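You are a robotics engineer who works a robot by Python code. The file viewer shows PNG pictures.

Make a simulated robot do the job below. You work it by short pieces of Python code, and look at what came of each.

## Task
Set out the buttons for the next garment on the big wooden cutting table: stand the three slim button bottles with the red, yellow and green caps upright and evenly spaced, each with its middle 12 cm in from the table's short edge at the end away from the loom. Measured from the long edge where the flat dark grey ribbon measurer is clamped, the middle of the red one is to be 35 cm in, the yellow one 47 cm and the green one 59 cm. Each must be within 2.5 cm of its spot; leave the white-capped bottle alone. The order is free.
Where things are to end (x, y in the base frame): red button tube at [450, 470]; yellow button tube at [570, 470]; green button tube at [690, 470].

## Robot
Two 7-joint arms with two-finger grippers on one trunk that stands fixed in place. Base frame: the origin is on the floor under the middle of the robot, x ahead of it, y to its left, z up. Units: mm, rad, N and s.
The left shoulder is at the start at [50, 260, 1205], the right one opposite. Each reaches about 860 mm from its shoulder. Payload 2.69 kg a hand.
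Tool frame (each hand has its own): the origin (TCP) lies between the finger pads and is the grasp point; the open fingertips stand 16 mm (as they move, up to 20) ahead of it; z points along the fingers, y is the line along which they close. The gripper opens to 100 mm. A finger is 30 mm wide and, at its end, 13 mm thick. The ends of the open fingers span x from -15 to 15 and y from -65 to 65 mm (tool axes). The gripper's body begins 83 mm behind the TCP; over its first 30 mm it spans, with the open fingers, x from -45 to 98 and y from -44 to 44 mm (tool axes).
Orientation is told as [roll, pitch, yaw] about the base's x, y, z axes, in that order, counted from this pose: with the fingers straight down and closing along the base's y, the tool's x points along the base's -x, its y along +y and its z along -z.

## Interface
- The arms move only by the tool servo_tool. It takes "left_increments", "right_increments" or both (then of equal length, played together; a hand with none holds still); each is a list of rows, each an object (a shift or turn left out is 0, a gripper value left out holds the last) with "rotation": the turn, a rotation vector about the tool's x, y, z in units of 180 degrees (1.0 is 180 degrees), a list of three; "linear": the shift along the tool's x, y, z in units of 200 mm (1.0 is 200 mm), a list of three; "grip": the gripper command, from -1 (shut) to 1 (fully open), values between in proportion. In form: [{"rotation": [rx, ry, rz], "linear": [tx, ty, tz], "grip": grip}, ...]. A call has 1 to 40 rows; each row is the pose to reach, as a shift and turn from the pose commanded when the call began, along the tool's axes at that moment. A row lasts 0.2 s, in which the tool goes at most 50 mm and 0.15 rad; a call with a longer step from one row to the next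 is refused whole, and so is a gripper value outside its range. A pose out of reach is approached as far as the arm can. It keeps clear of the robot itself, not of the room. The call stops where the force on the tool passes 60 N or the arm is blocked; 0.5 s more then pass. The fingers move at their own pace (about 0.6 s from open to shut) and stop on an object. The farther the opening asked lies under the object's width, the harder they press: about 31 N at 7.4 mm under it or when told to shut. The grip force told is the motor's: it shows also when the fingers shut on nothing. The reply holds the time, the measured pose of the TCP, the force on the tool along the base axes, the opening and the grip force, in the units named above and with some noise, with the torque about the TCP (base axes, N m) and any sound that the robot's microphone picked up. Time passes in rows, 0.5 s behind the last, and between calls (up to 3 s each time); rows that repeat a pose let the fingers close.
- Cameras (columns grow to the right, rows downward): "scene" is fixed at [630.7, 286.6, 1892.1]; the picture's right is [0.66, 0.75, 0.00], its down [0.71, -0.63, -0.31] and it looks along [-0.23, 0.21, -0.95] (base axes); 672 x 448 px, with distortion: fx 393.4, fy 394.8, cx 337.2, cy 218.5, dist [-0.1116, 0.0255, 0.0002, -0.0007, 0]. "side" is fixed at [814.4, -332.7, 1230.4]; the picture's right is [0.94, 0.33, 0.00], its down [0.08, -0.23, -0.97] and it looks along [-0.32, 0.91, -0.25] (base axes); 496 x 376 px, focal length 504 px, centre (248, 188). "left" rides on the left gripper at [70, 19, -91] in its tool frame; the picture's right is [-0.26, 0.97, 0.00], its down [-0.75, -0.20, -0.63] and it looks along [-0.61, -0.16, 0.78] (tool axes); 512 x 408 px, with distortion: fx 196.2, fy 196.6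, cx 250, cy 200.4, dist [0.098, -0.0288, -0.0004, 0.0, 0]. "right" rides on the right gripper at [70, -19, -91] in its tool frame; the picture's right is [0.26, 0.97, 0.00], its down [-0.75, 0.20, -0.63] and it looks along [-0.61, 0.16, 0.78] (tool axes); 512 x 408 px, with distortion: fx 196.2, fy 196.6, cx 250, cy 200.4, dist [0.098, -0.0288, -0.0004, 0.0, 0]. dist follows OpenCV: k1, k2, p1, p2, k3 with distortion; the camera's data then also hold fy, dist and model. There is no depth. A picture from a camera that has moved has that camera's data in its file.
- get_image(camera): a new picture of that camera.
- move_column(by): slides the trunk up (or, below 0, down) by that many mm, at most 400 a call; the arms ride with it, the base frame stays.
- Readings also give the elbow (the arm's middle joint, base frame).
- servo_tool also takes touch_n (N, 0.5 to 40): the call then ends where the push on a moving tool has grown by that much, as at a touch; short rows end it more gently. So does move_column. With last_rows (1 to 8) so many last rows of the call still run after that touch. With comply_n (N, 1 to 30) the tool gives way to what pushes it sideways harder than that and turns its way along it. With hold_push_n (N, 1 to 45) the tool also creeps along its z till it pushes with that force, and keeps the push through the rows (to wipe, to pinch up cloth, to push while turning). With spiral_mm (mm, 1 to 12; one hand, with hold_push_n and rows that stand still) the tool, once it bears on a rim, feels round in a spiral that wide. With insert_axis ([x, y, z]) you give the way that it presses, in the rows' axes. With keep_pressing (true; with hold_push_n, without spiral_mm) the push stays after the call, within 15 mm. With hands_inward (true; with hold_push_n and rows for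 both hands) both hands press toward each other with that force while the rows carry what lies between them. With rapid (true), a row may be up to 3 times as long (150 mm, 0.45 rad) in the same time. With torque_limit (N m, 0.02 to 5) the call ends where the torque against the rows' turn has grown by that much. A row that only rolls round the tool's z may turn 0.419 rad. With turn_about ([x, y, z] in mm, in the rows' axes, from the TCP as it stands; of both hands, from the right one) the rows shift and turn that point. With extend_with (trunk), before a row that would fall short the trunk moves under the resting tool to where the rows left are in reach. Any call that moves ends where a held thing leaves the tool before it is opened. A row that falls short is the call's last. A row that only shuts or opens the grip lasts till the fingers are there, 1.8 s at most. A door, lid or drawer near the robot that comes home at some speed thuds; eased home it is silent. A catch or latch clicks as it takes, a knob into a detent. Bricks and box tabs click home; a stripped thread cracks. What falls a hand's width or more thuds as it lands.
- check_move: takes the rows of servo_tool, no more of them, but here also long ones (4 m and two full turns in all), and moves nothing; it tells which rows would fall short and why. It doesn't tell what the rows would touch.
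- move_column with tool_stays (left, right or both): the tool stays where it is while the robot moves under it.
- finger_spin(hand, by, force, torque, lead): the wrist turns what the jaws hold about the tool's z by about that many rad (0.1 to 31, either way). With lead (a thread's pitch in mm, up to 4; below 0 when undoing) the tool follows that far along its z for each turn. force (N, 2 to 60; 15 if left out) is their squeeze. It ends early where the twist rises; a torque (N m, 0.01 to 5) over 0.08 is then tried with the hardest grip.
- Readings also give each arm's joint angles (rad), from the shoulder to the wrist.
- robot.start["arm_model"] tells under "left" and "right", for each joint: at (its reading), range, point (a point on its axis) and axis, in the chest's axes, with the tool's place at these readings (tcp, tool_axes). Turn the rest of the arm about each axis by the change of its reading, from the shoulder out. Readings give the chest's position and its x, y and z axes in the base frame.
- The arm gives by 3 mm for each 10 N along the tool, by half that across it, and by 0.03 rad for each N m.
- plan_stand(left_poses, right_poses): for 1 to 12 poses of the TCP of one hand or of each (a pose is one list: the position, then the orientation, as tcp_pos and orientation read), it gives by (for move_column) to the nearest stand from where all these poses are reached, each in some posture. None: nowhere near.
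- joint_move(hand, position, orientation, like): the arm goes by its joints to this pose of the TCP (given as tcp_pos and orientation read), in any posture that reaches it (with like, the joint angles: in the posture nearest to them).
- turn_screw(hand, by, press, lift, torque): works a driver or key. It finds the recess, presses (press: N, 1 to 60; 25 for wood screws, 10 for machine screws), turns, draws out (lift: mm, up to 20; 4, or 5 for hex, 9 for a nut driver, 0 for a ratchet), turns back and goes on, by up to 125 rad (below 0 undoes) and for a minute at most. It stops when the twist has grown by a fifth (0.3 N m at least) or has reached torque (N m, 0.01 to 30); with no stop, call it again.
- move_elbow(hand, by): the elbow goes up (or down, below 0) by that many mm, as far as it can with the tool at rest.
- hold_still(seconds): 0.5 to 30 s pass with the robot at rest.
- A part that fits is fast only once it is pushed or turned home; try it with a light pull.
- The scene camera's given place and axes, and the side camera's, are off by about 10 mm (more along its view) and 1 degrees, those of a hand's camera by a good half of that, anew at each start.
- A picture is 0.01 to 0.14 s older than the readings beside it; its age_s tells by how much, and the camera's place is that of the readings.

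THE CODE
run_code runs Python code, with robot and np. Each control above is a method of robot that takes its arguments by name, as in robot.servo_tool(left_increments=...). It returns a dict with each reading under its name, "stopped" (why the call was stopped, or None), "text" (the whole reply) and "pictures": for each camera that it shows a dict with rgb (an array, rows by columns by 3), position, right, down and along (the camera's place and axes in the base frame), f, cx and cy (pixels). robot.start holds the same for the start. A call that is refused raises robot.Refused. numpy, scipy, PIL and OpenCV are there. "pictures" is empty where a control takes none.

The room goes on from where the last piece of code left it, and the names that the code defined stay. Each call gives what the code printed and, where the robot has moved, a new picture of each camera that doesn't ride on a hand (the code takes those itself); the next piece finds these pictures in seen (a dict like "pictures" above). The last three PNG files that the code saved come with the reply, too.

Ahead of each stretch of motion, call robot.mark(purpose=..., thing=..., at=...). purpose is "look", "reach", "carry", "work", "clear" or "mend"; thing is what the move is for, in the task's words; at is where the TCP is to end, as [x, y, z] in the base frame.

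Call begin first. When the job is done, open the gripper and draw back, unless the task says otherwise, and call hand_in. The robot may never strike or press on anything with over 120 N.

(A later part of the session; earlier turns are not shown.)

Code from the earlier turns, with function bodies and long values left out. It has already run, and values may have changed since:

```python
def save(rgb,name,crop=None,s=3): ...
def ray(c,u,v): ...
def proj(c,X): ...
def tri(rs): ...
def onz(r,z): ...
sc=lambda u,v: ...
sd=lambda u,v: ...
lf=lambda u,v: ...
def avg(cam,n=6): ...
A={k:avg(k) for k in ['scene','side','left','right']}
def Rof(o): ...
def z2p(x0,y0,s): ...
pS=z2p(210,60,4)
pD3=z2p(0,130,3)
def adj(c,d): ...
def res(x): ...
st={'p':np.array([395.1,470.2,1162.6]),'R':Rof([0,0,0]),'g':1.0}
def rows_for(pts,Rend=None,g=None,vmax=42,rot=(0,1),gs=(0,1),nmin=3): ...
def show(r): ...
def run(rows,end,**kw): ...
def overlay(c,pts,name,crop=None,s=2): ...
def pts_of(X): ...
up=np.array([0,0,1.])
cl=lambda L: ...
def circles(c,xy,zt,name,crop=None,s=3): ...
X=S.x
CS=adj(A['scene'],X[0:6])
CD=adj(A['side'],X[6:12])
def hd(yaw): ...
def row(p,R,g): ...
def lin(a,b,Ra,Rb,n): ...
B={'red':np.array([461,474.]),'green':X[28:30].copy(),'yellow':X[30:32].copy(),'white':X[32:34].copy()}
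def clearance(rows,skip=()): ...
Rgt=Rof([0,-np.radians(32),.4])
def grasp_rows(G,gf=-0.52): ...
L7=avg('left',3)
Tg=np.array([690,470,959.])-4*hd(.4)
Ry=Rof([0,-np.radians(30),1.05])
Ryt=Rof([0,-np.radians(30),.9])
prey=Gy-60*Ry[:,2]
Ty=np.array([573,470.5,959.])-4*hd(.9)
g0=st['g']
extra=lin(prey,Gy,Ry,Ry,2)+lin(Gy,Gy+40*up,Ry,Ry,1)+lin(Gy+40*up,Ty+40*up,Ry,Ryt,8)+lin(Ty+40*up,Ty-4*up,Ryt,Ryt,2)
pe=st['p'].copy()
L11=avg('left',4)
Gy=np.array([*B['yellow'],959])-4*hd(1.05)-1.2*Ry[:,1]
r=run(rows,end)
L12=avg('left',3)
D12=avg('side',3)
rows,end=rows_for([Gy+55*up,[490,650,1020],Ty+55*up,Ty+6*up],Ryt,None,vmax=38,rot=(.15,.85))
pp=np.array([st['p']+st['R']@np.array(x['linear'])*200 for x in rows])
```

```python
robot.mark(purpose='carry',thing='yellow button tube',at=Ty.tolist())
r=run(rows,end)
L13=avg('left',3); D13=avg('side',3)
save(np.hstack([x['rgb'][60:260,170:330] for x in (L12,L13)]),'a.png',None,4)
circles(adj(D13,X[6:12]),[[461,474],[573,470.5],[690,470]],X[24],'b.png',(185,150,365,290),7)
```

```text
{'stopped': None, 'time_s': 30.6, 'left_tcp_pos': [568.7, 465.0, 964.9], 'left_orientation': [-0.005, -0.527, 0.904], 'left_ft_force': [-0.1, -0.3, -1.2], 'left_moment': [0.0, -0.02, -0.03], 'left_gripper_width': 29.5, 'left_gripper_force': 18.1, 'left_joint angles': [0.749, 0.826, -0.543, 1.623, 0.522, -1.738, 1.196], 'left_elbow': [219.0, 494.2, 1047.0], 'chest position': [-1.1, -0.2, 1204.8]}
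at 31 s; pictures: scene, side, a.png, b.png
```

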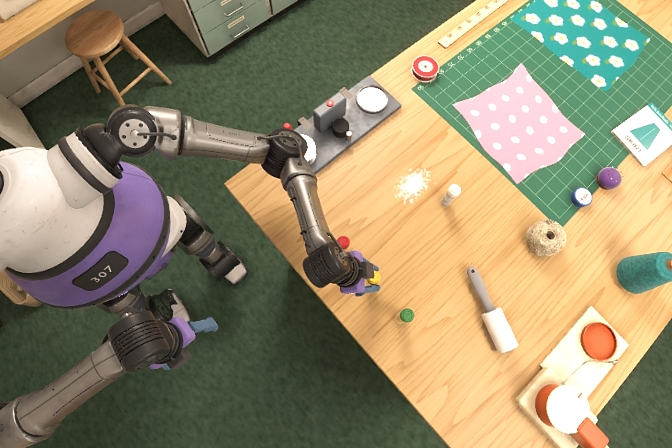

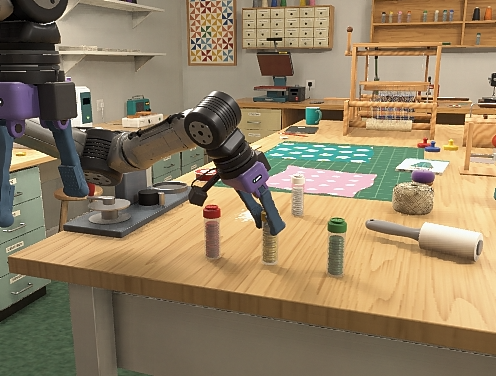

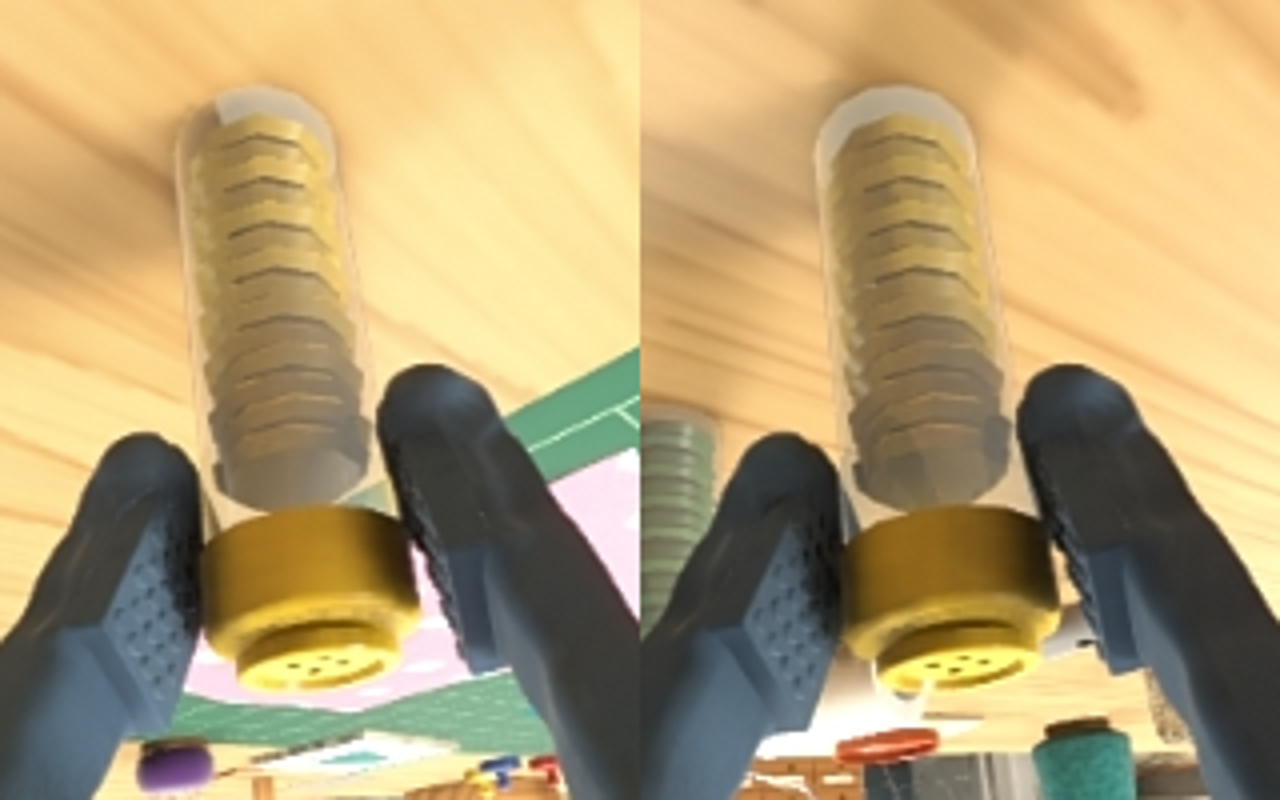

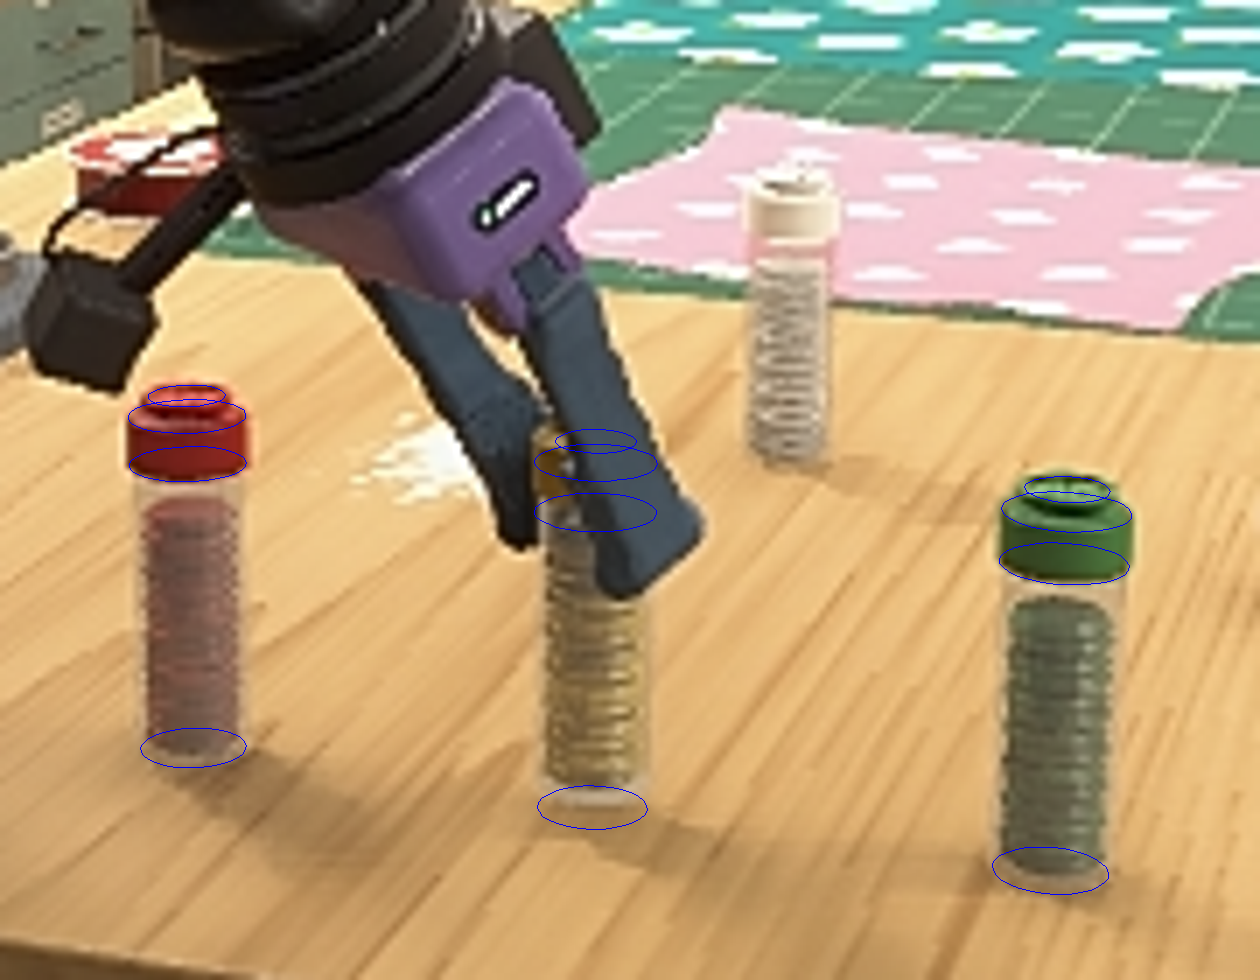

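```python
S13=avg('scene',3)
save(np.hstack([x['rgb'][110:245,50:190] for x in (A['side'],D13)]),'a.png',None,6)
save(np.hstack([x['rgb'][70:200,255:405] for x in (A['scene'],S13)]),'b.png',None,5)
print('crank top',tri([ray(CS,*pS(309,268)),ray(CD,*pD3(270,133))]))
print('block button',tri([ray(CS,*pS(480,173)),ray(CD,*pD3(391,110))]))
print('reel hub',onz(ray(CD,*pD3(326,203)),935))
print(proj(CD,r['left_elbow']))
```

```text
crank top (array([137. , 562.4, 989.8]), [0.8, 0.8])
block button (array([150.3, 699.6, 980.7]), [0.0, 0.0])
reel hub [166.  581.6 935. ]
[101.48412215 155.94019224]
at 31 s; pictures: a.png, b.png
```

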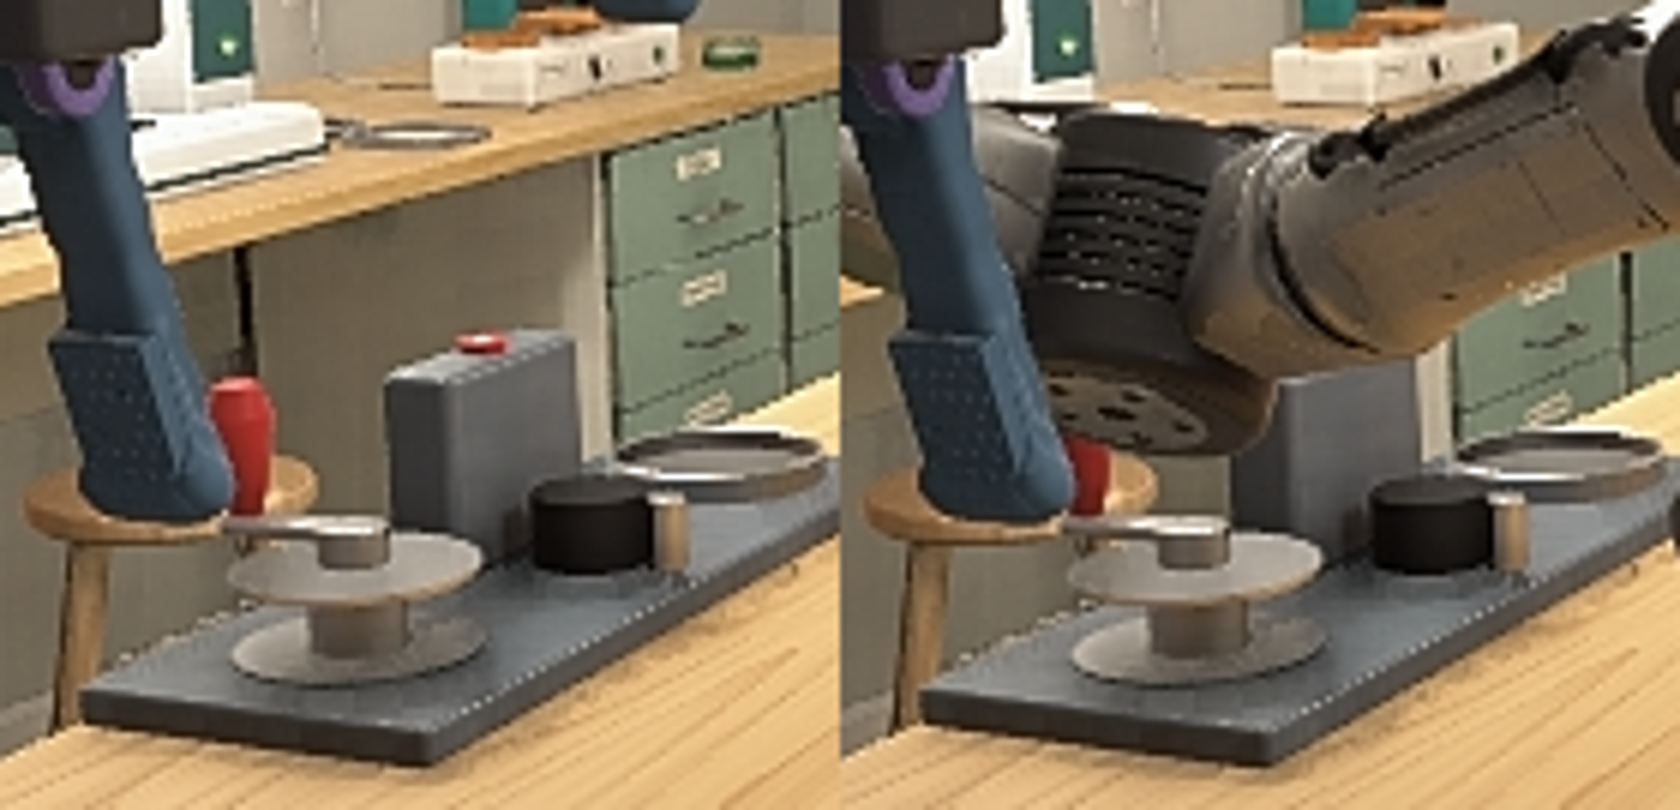

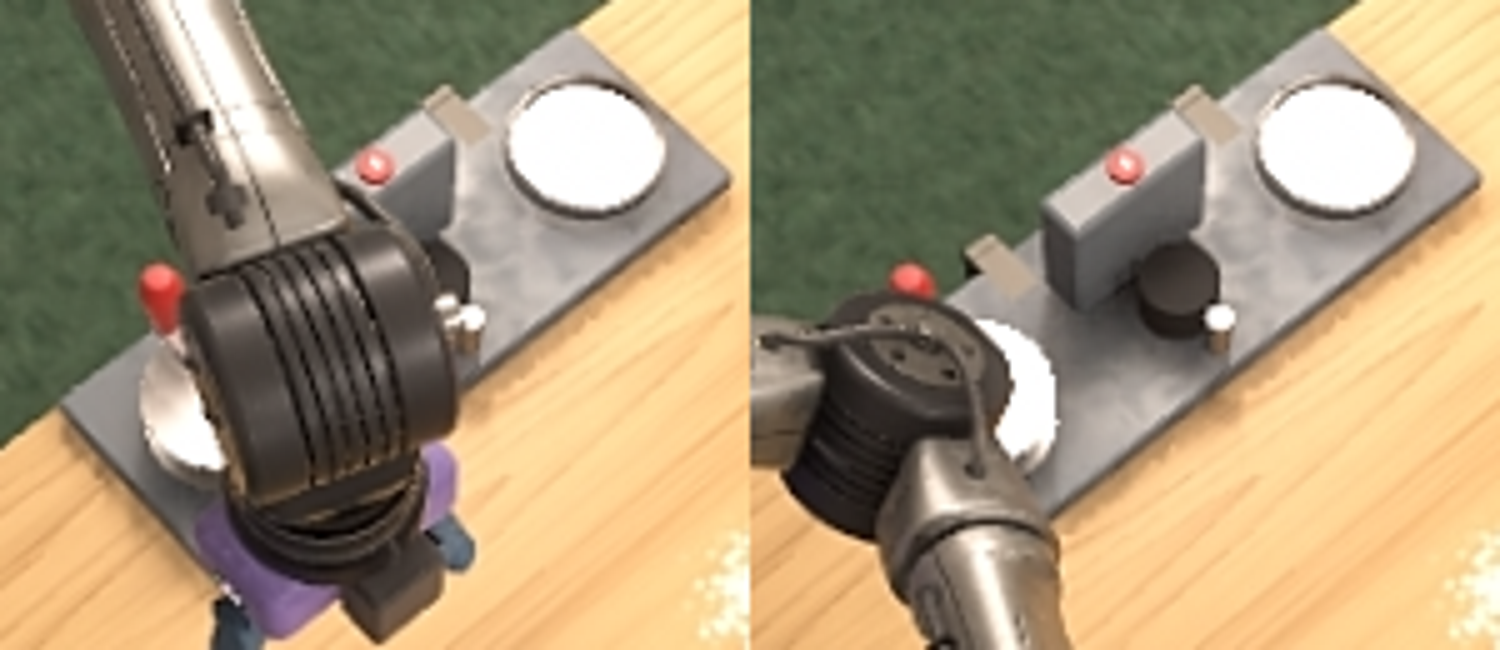

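```python
p0=st['p'].copy()
rows=[row(p0-d*up,st['R'],st['g']) for d in (3,5,6.2,7.2,8.2)]
r=run(rows,{'p':p0-8.2*up},touch_n=2.0)
L14=avg('left',3); D14=avg('side',3)
save(np.hstack([x['rgb'][60:260,170:330] for x in (L13,L14)]),'a.png',None,3)
circles(adj(D14,X[6:12]),[[461,474],[573,470.5],[690,470]],X[24],'b.png',(185,150,365,290),6)
```

```text
{'stopped': "stopped in row 5 (left hand): the force on the tool changed by as much as was asked; the commanded pose now lies on the row's line, as far along as the tool got", 'time_s': 32.1, 'left_tcp_pos': [569.8, 466.7, 959.0], 'left_orientation': [-0.005, -0.527, 0.904], 'left_ft_force': [0.5, 0.1, 1.0], 'left_moment': [-0.03, 0.0, 0.0], 'left_gripper_width': 29.5, 'left_gripper_force': 17.5, 'left_joint angles': [0.75, 0.836, -0.565, 1.616, 0.532, -1.717, 1.21], 'left_elbow': [218.1, 497.7, 1049.4], 'chest position': [-1.1, -0.2, 1204.0]}
time_s: 32.1
left_tcp_pos: [569.8, 466.7, 959.0]
left_orientation: [-0.005, -0.527, 0.904]
left_ft_force: [0.5, 0.1, 1.0]
left_moment: [-0.03, 0.0, 0.0]
left_gripper_width: 29.5
left_gripper_force: 17.5
left_joint angles: [0.75, 0.836, -0.565, 1.616, 0.532, -1.717, 1.21]
left_elbow: [218.1, 497.7, 1049.4]
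right_tcp_pos: [437.2, 81.9, 1093.7]
right_orientation: [-0.001, 0.0, -0.002]
right_ft_force: [-0.9, -0.3, -0.2]
right_moment: [0.04, 0.01, -0.01]
right_gripper_width: 99.9
right_gripper_force: 0.0
right_joint angles: [1.639, -0.047, -1.363, 1.386, -1.541, 1.784, -1.698]
right_elbow: [376.1, -225.1, 1227.9]
left joints allow a turn about the tool's z of: [4.538, -2.967]
trunk travel left (down, up): [-263.0, 60.0]
chest position: [-1.1, -0.2, 1204.0]
chest axes: [[1.0, 0.0, 0.0], [0.0, 1.0, 0.0], [0.0, 0.0, 1.0]]
stopped in row 5 (left hand): the force on the tool changed by as much as was asked; the commanded pose now lies on the row's line, as far along as the tool got
at 32 s; pictures: scene, side, a.png, b.png
```

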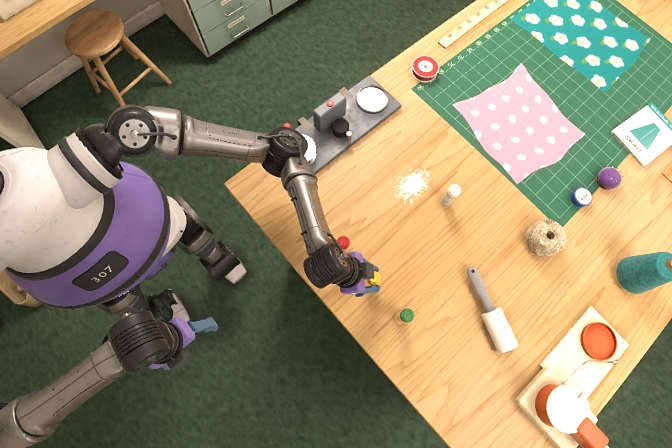

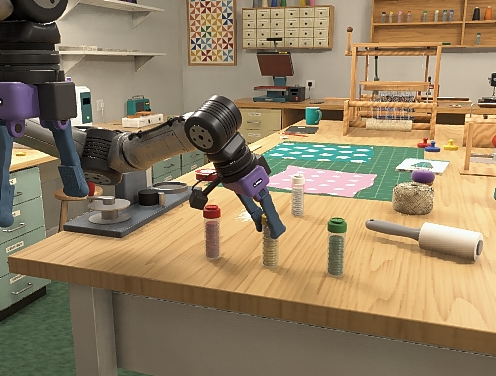

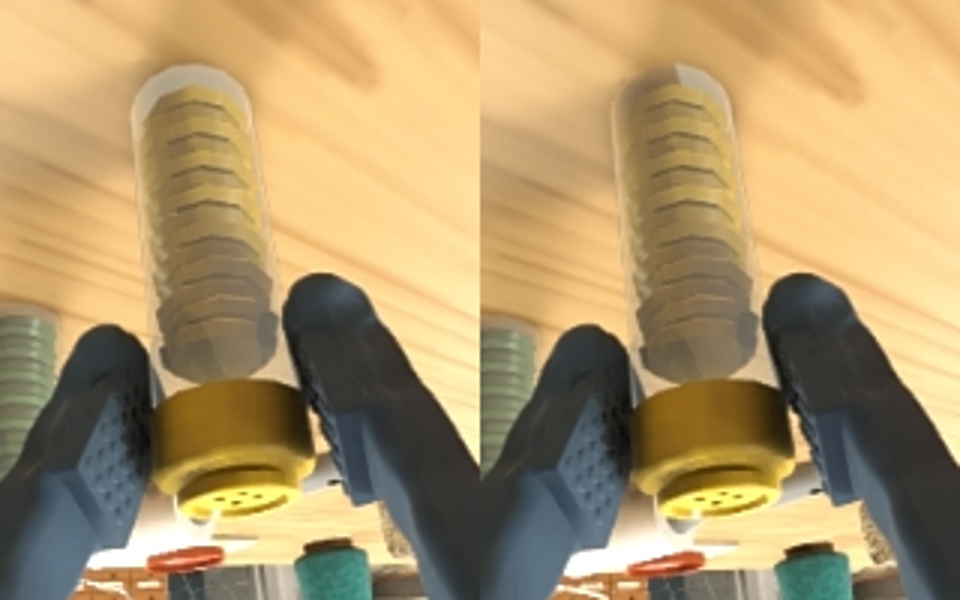

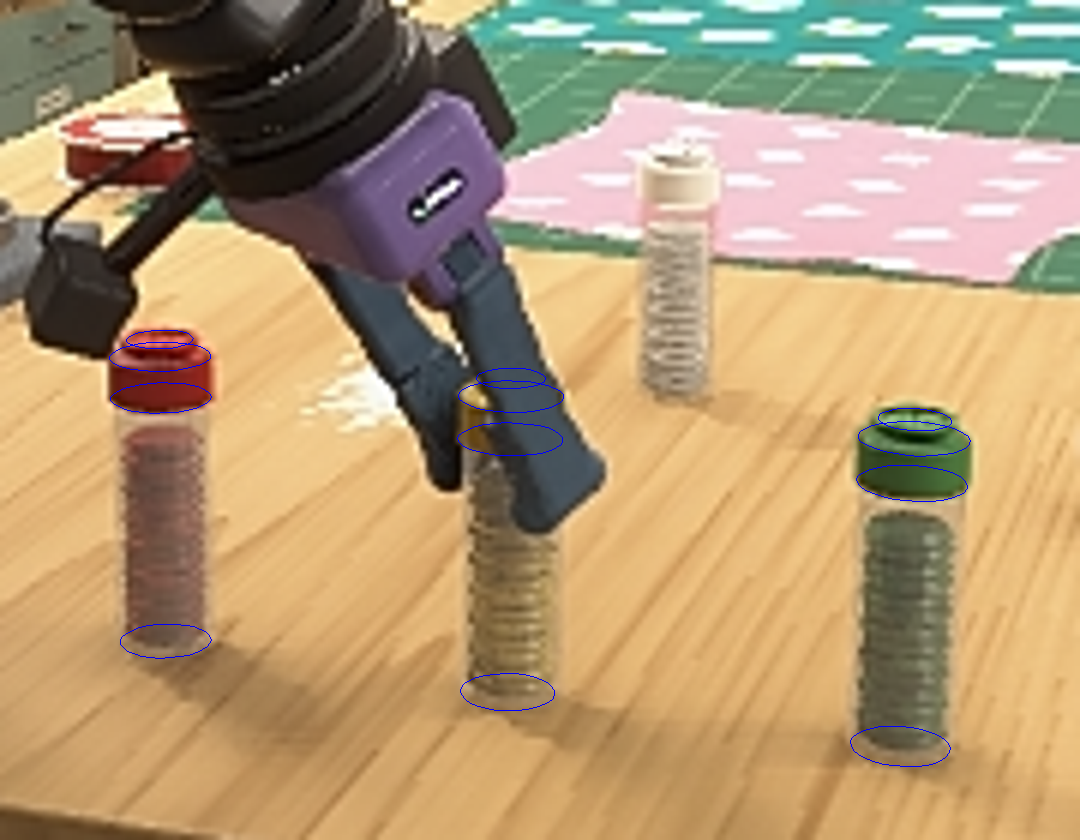

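```python
B['yellow']=np.array([573.5,470.5])
pe=st['p'].copy(); pf=pe+160*up-15*hd(.9)
g0=st['g']; st['g']=0.1
rows,end=rows_for([pe+70*up,pf],None,1.0,vmax=40,gs=(0,.6))
st['g']=g0
ck=robot.check_move(left_increments=rows); print(clearance(rows),ck['text'])
if 'every row' in ck['text']:
    robot.mark(purpose='clear',thing='yellow button tube',at=pf.tolist())
    r=run([row(pe,Ryt,-0.33),row(pe,Ryt,0.1)]+rows,end)
    SF=avg('scene',4); DF=avg('side',4); LF=avg('left',4)
    T=[[450,470],[570,470],[690,470],B['white']]
    circles(adj(DF,X[6:12]),T,X[24],'a.png',(185,150,365,290),6)
    circles(adj(SF,X[0:6]),T,X[24],'b.png',(300,170,480,350),6)
    circles(cl(LF),T,X[24],'c.png',None,2)
```

```text
{'red': 42.3, 'green': 54.2, 'yellow': 13.9, 'white': 248.8} every row is in reach
{'stopped': None, 'time_s': 35.2, 'left_tcp_pos': [559.8, 455.5, 1119.5], 'left_orientation': [0.002, -0.526, 0.9], 'left_ft_force': [0.6, -0.6, -0.6], 'left_moment': [0.04, -0.03, 0.01], 'left_gripper_width': 99.5, 'left_gripper_force': 0.0, 'left_joint angles': [1.148, 0.878, -0.668, 1.651, 0.723, -2.011, 1.183], 'left_elbow': [256.2, 506.8, 1125.3], 'chest position': [-1.0, -0.2, 1204.4]}
at 35 s; pictures: scene, side, a.png, b.png, c.png
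```

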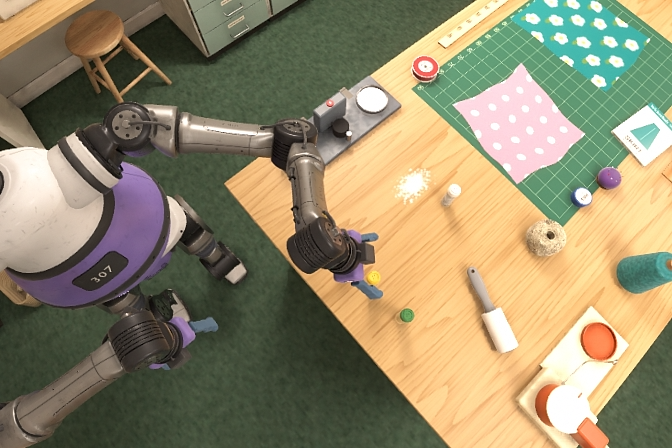

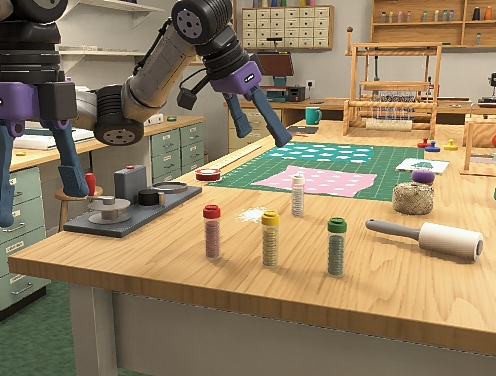

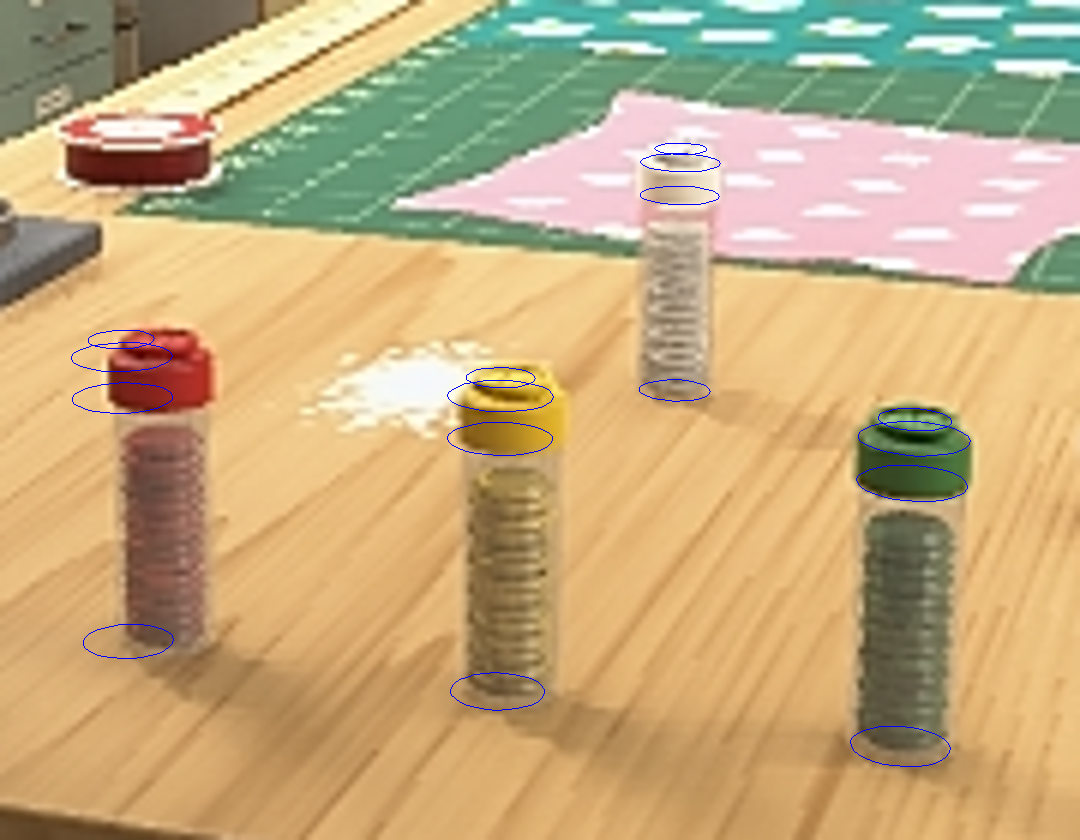

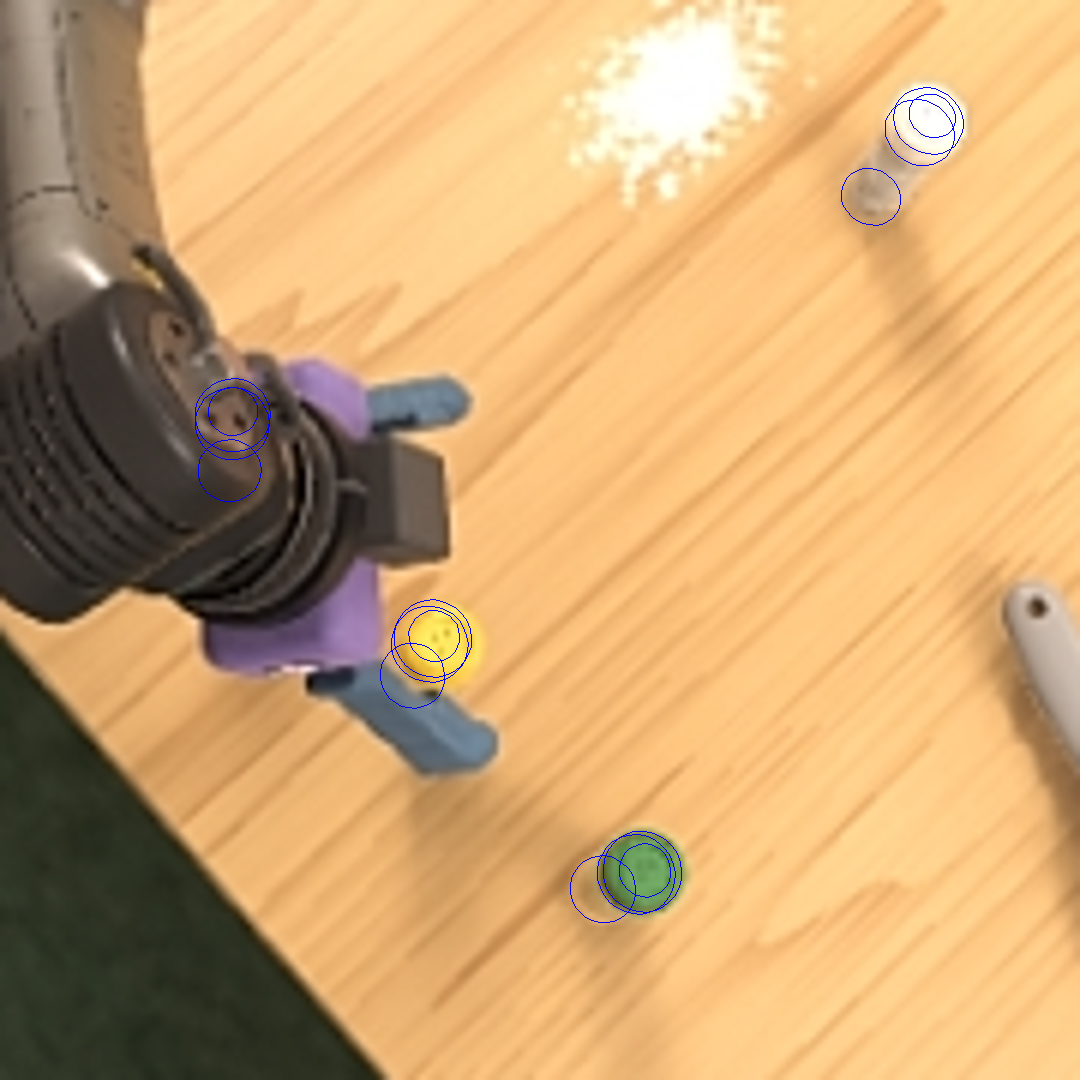

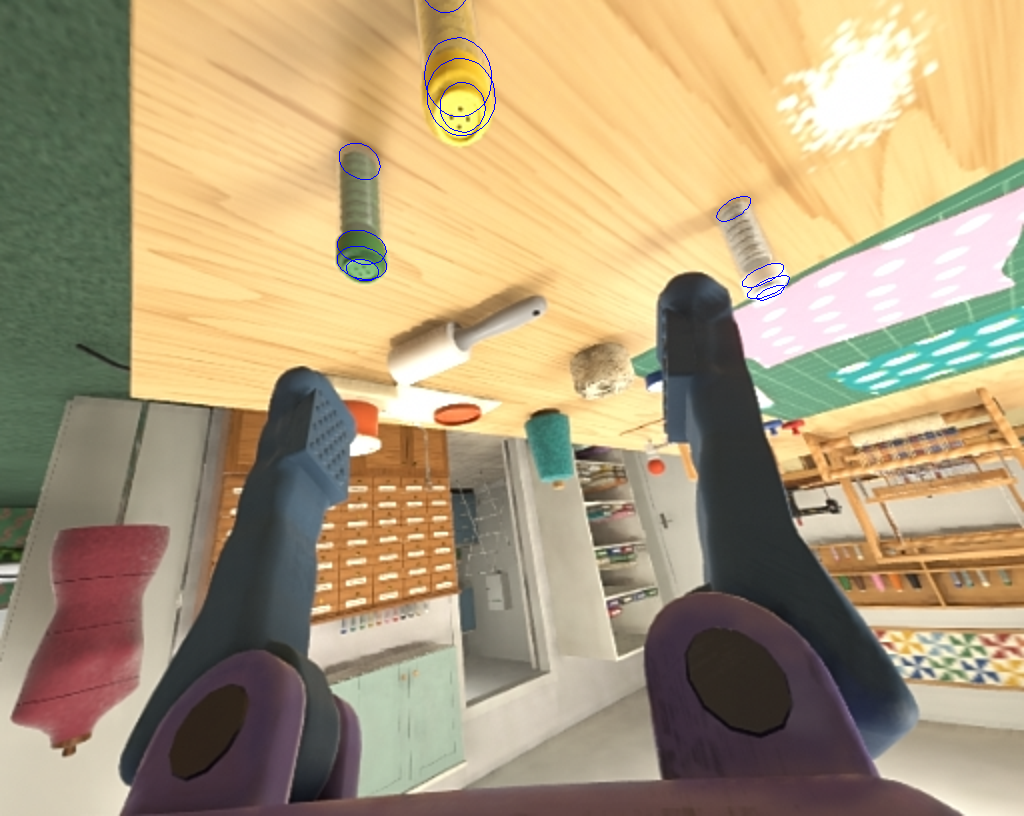

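Request:
hand_in()

```text
Handed in.
```

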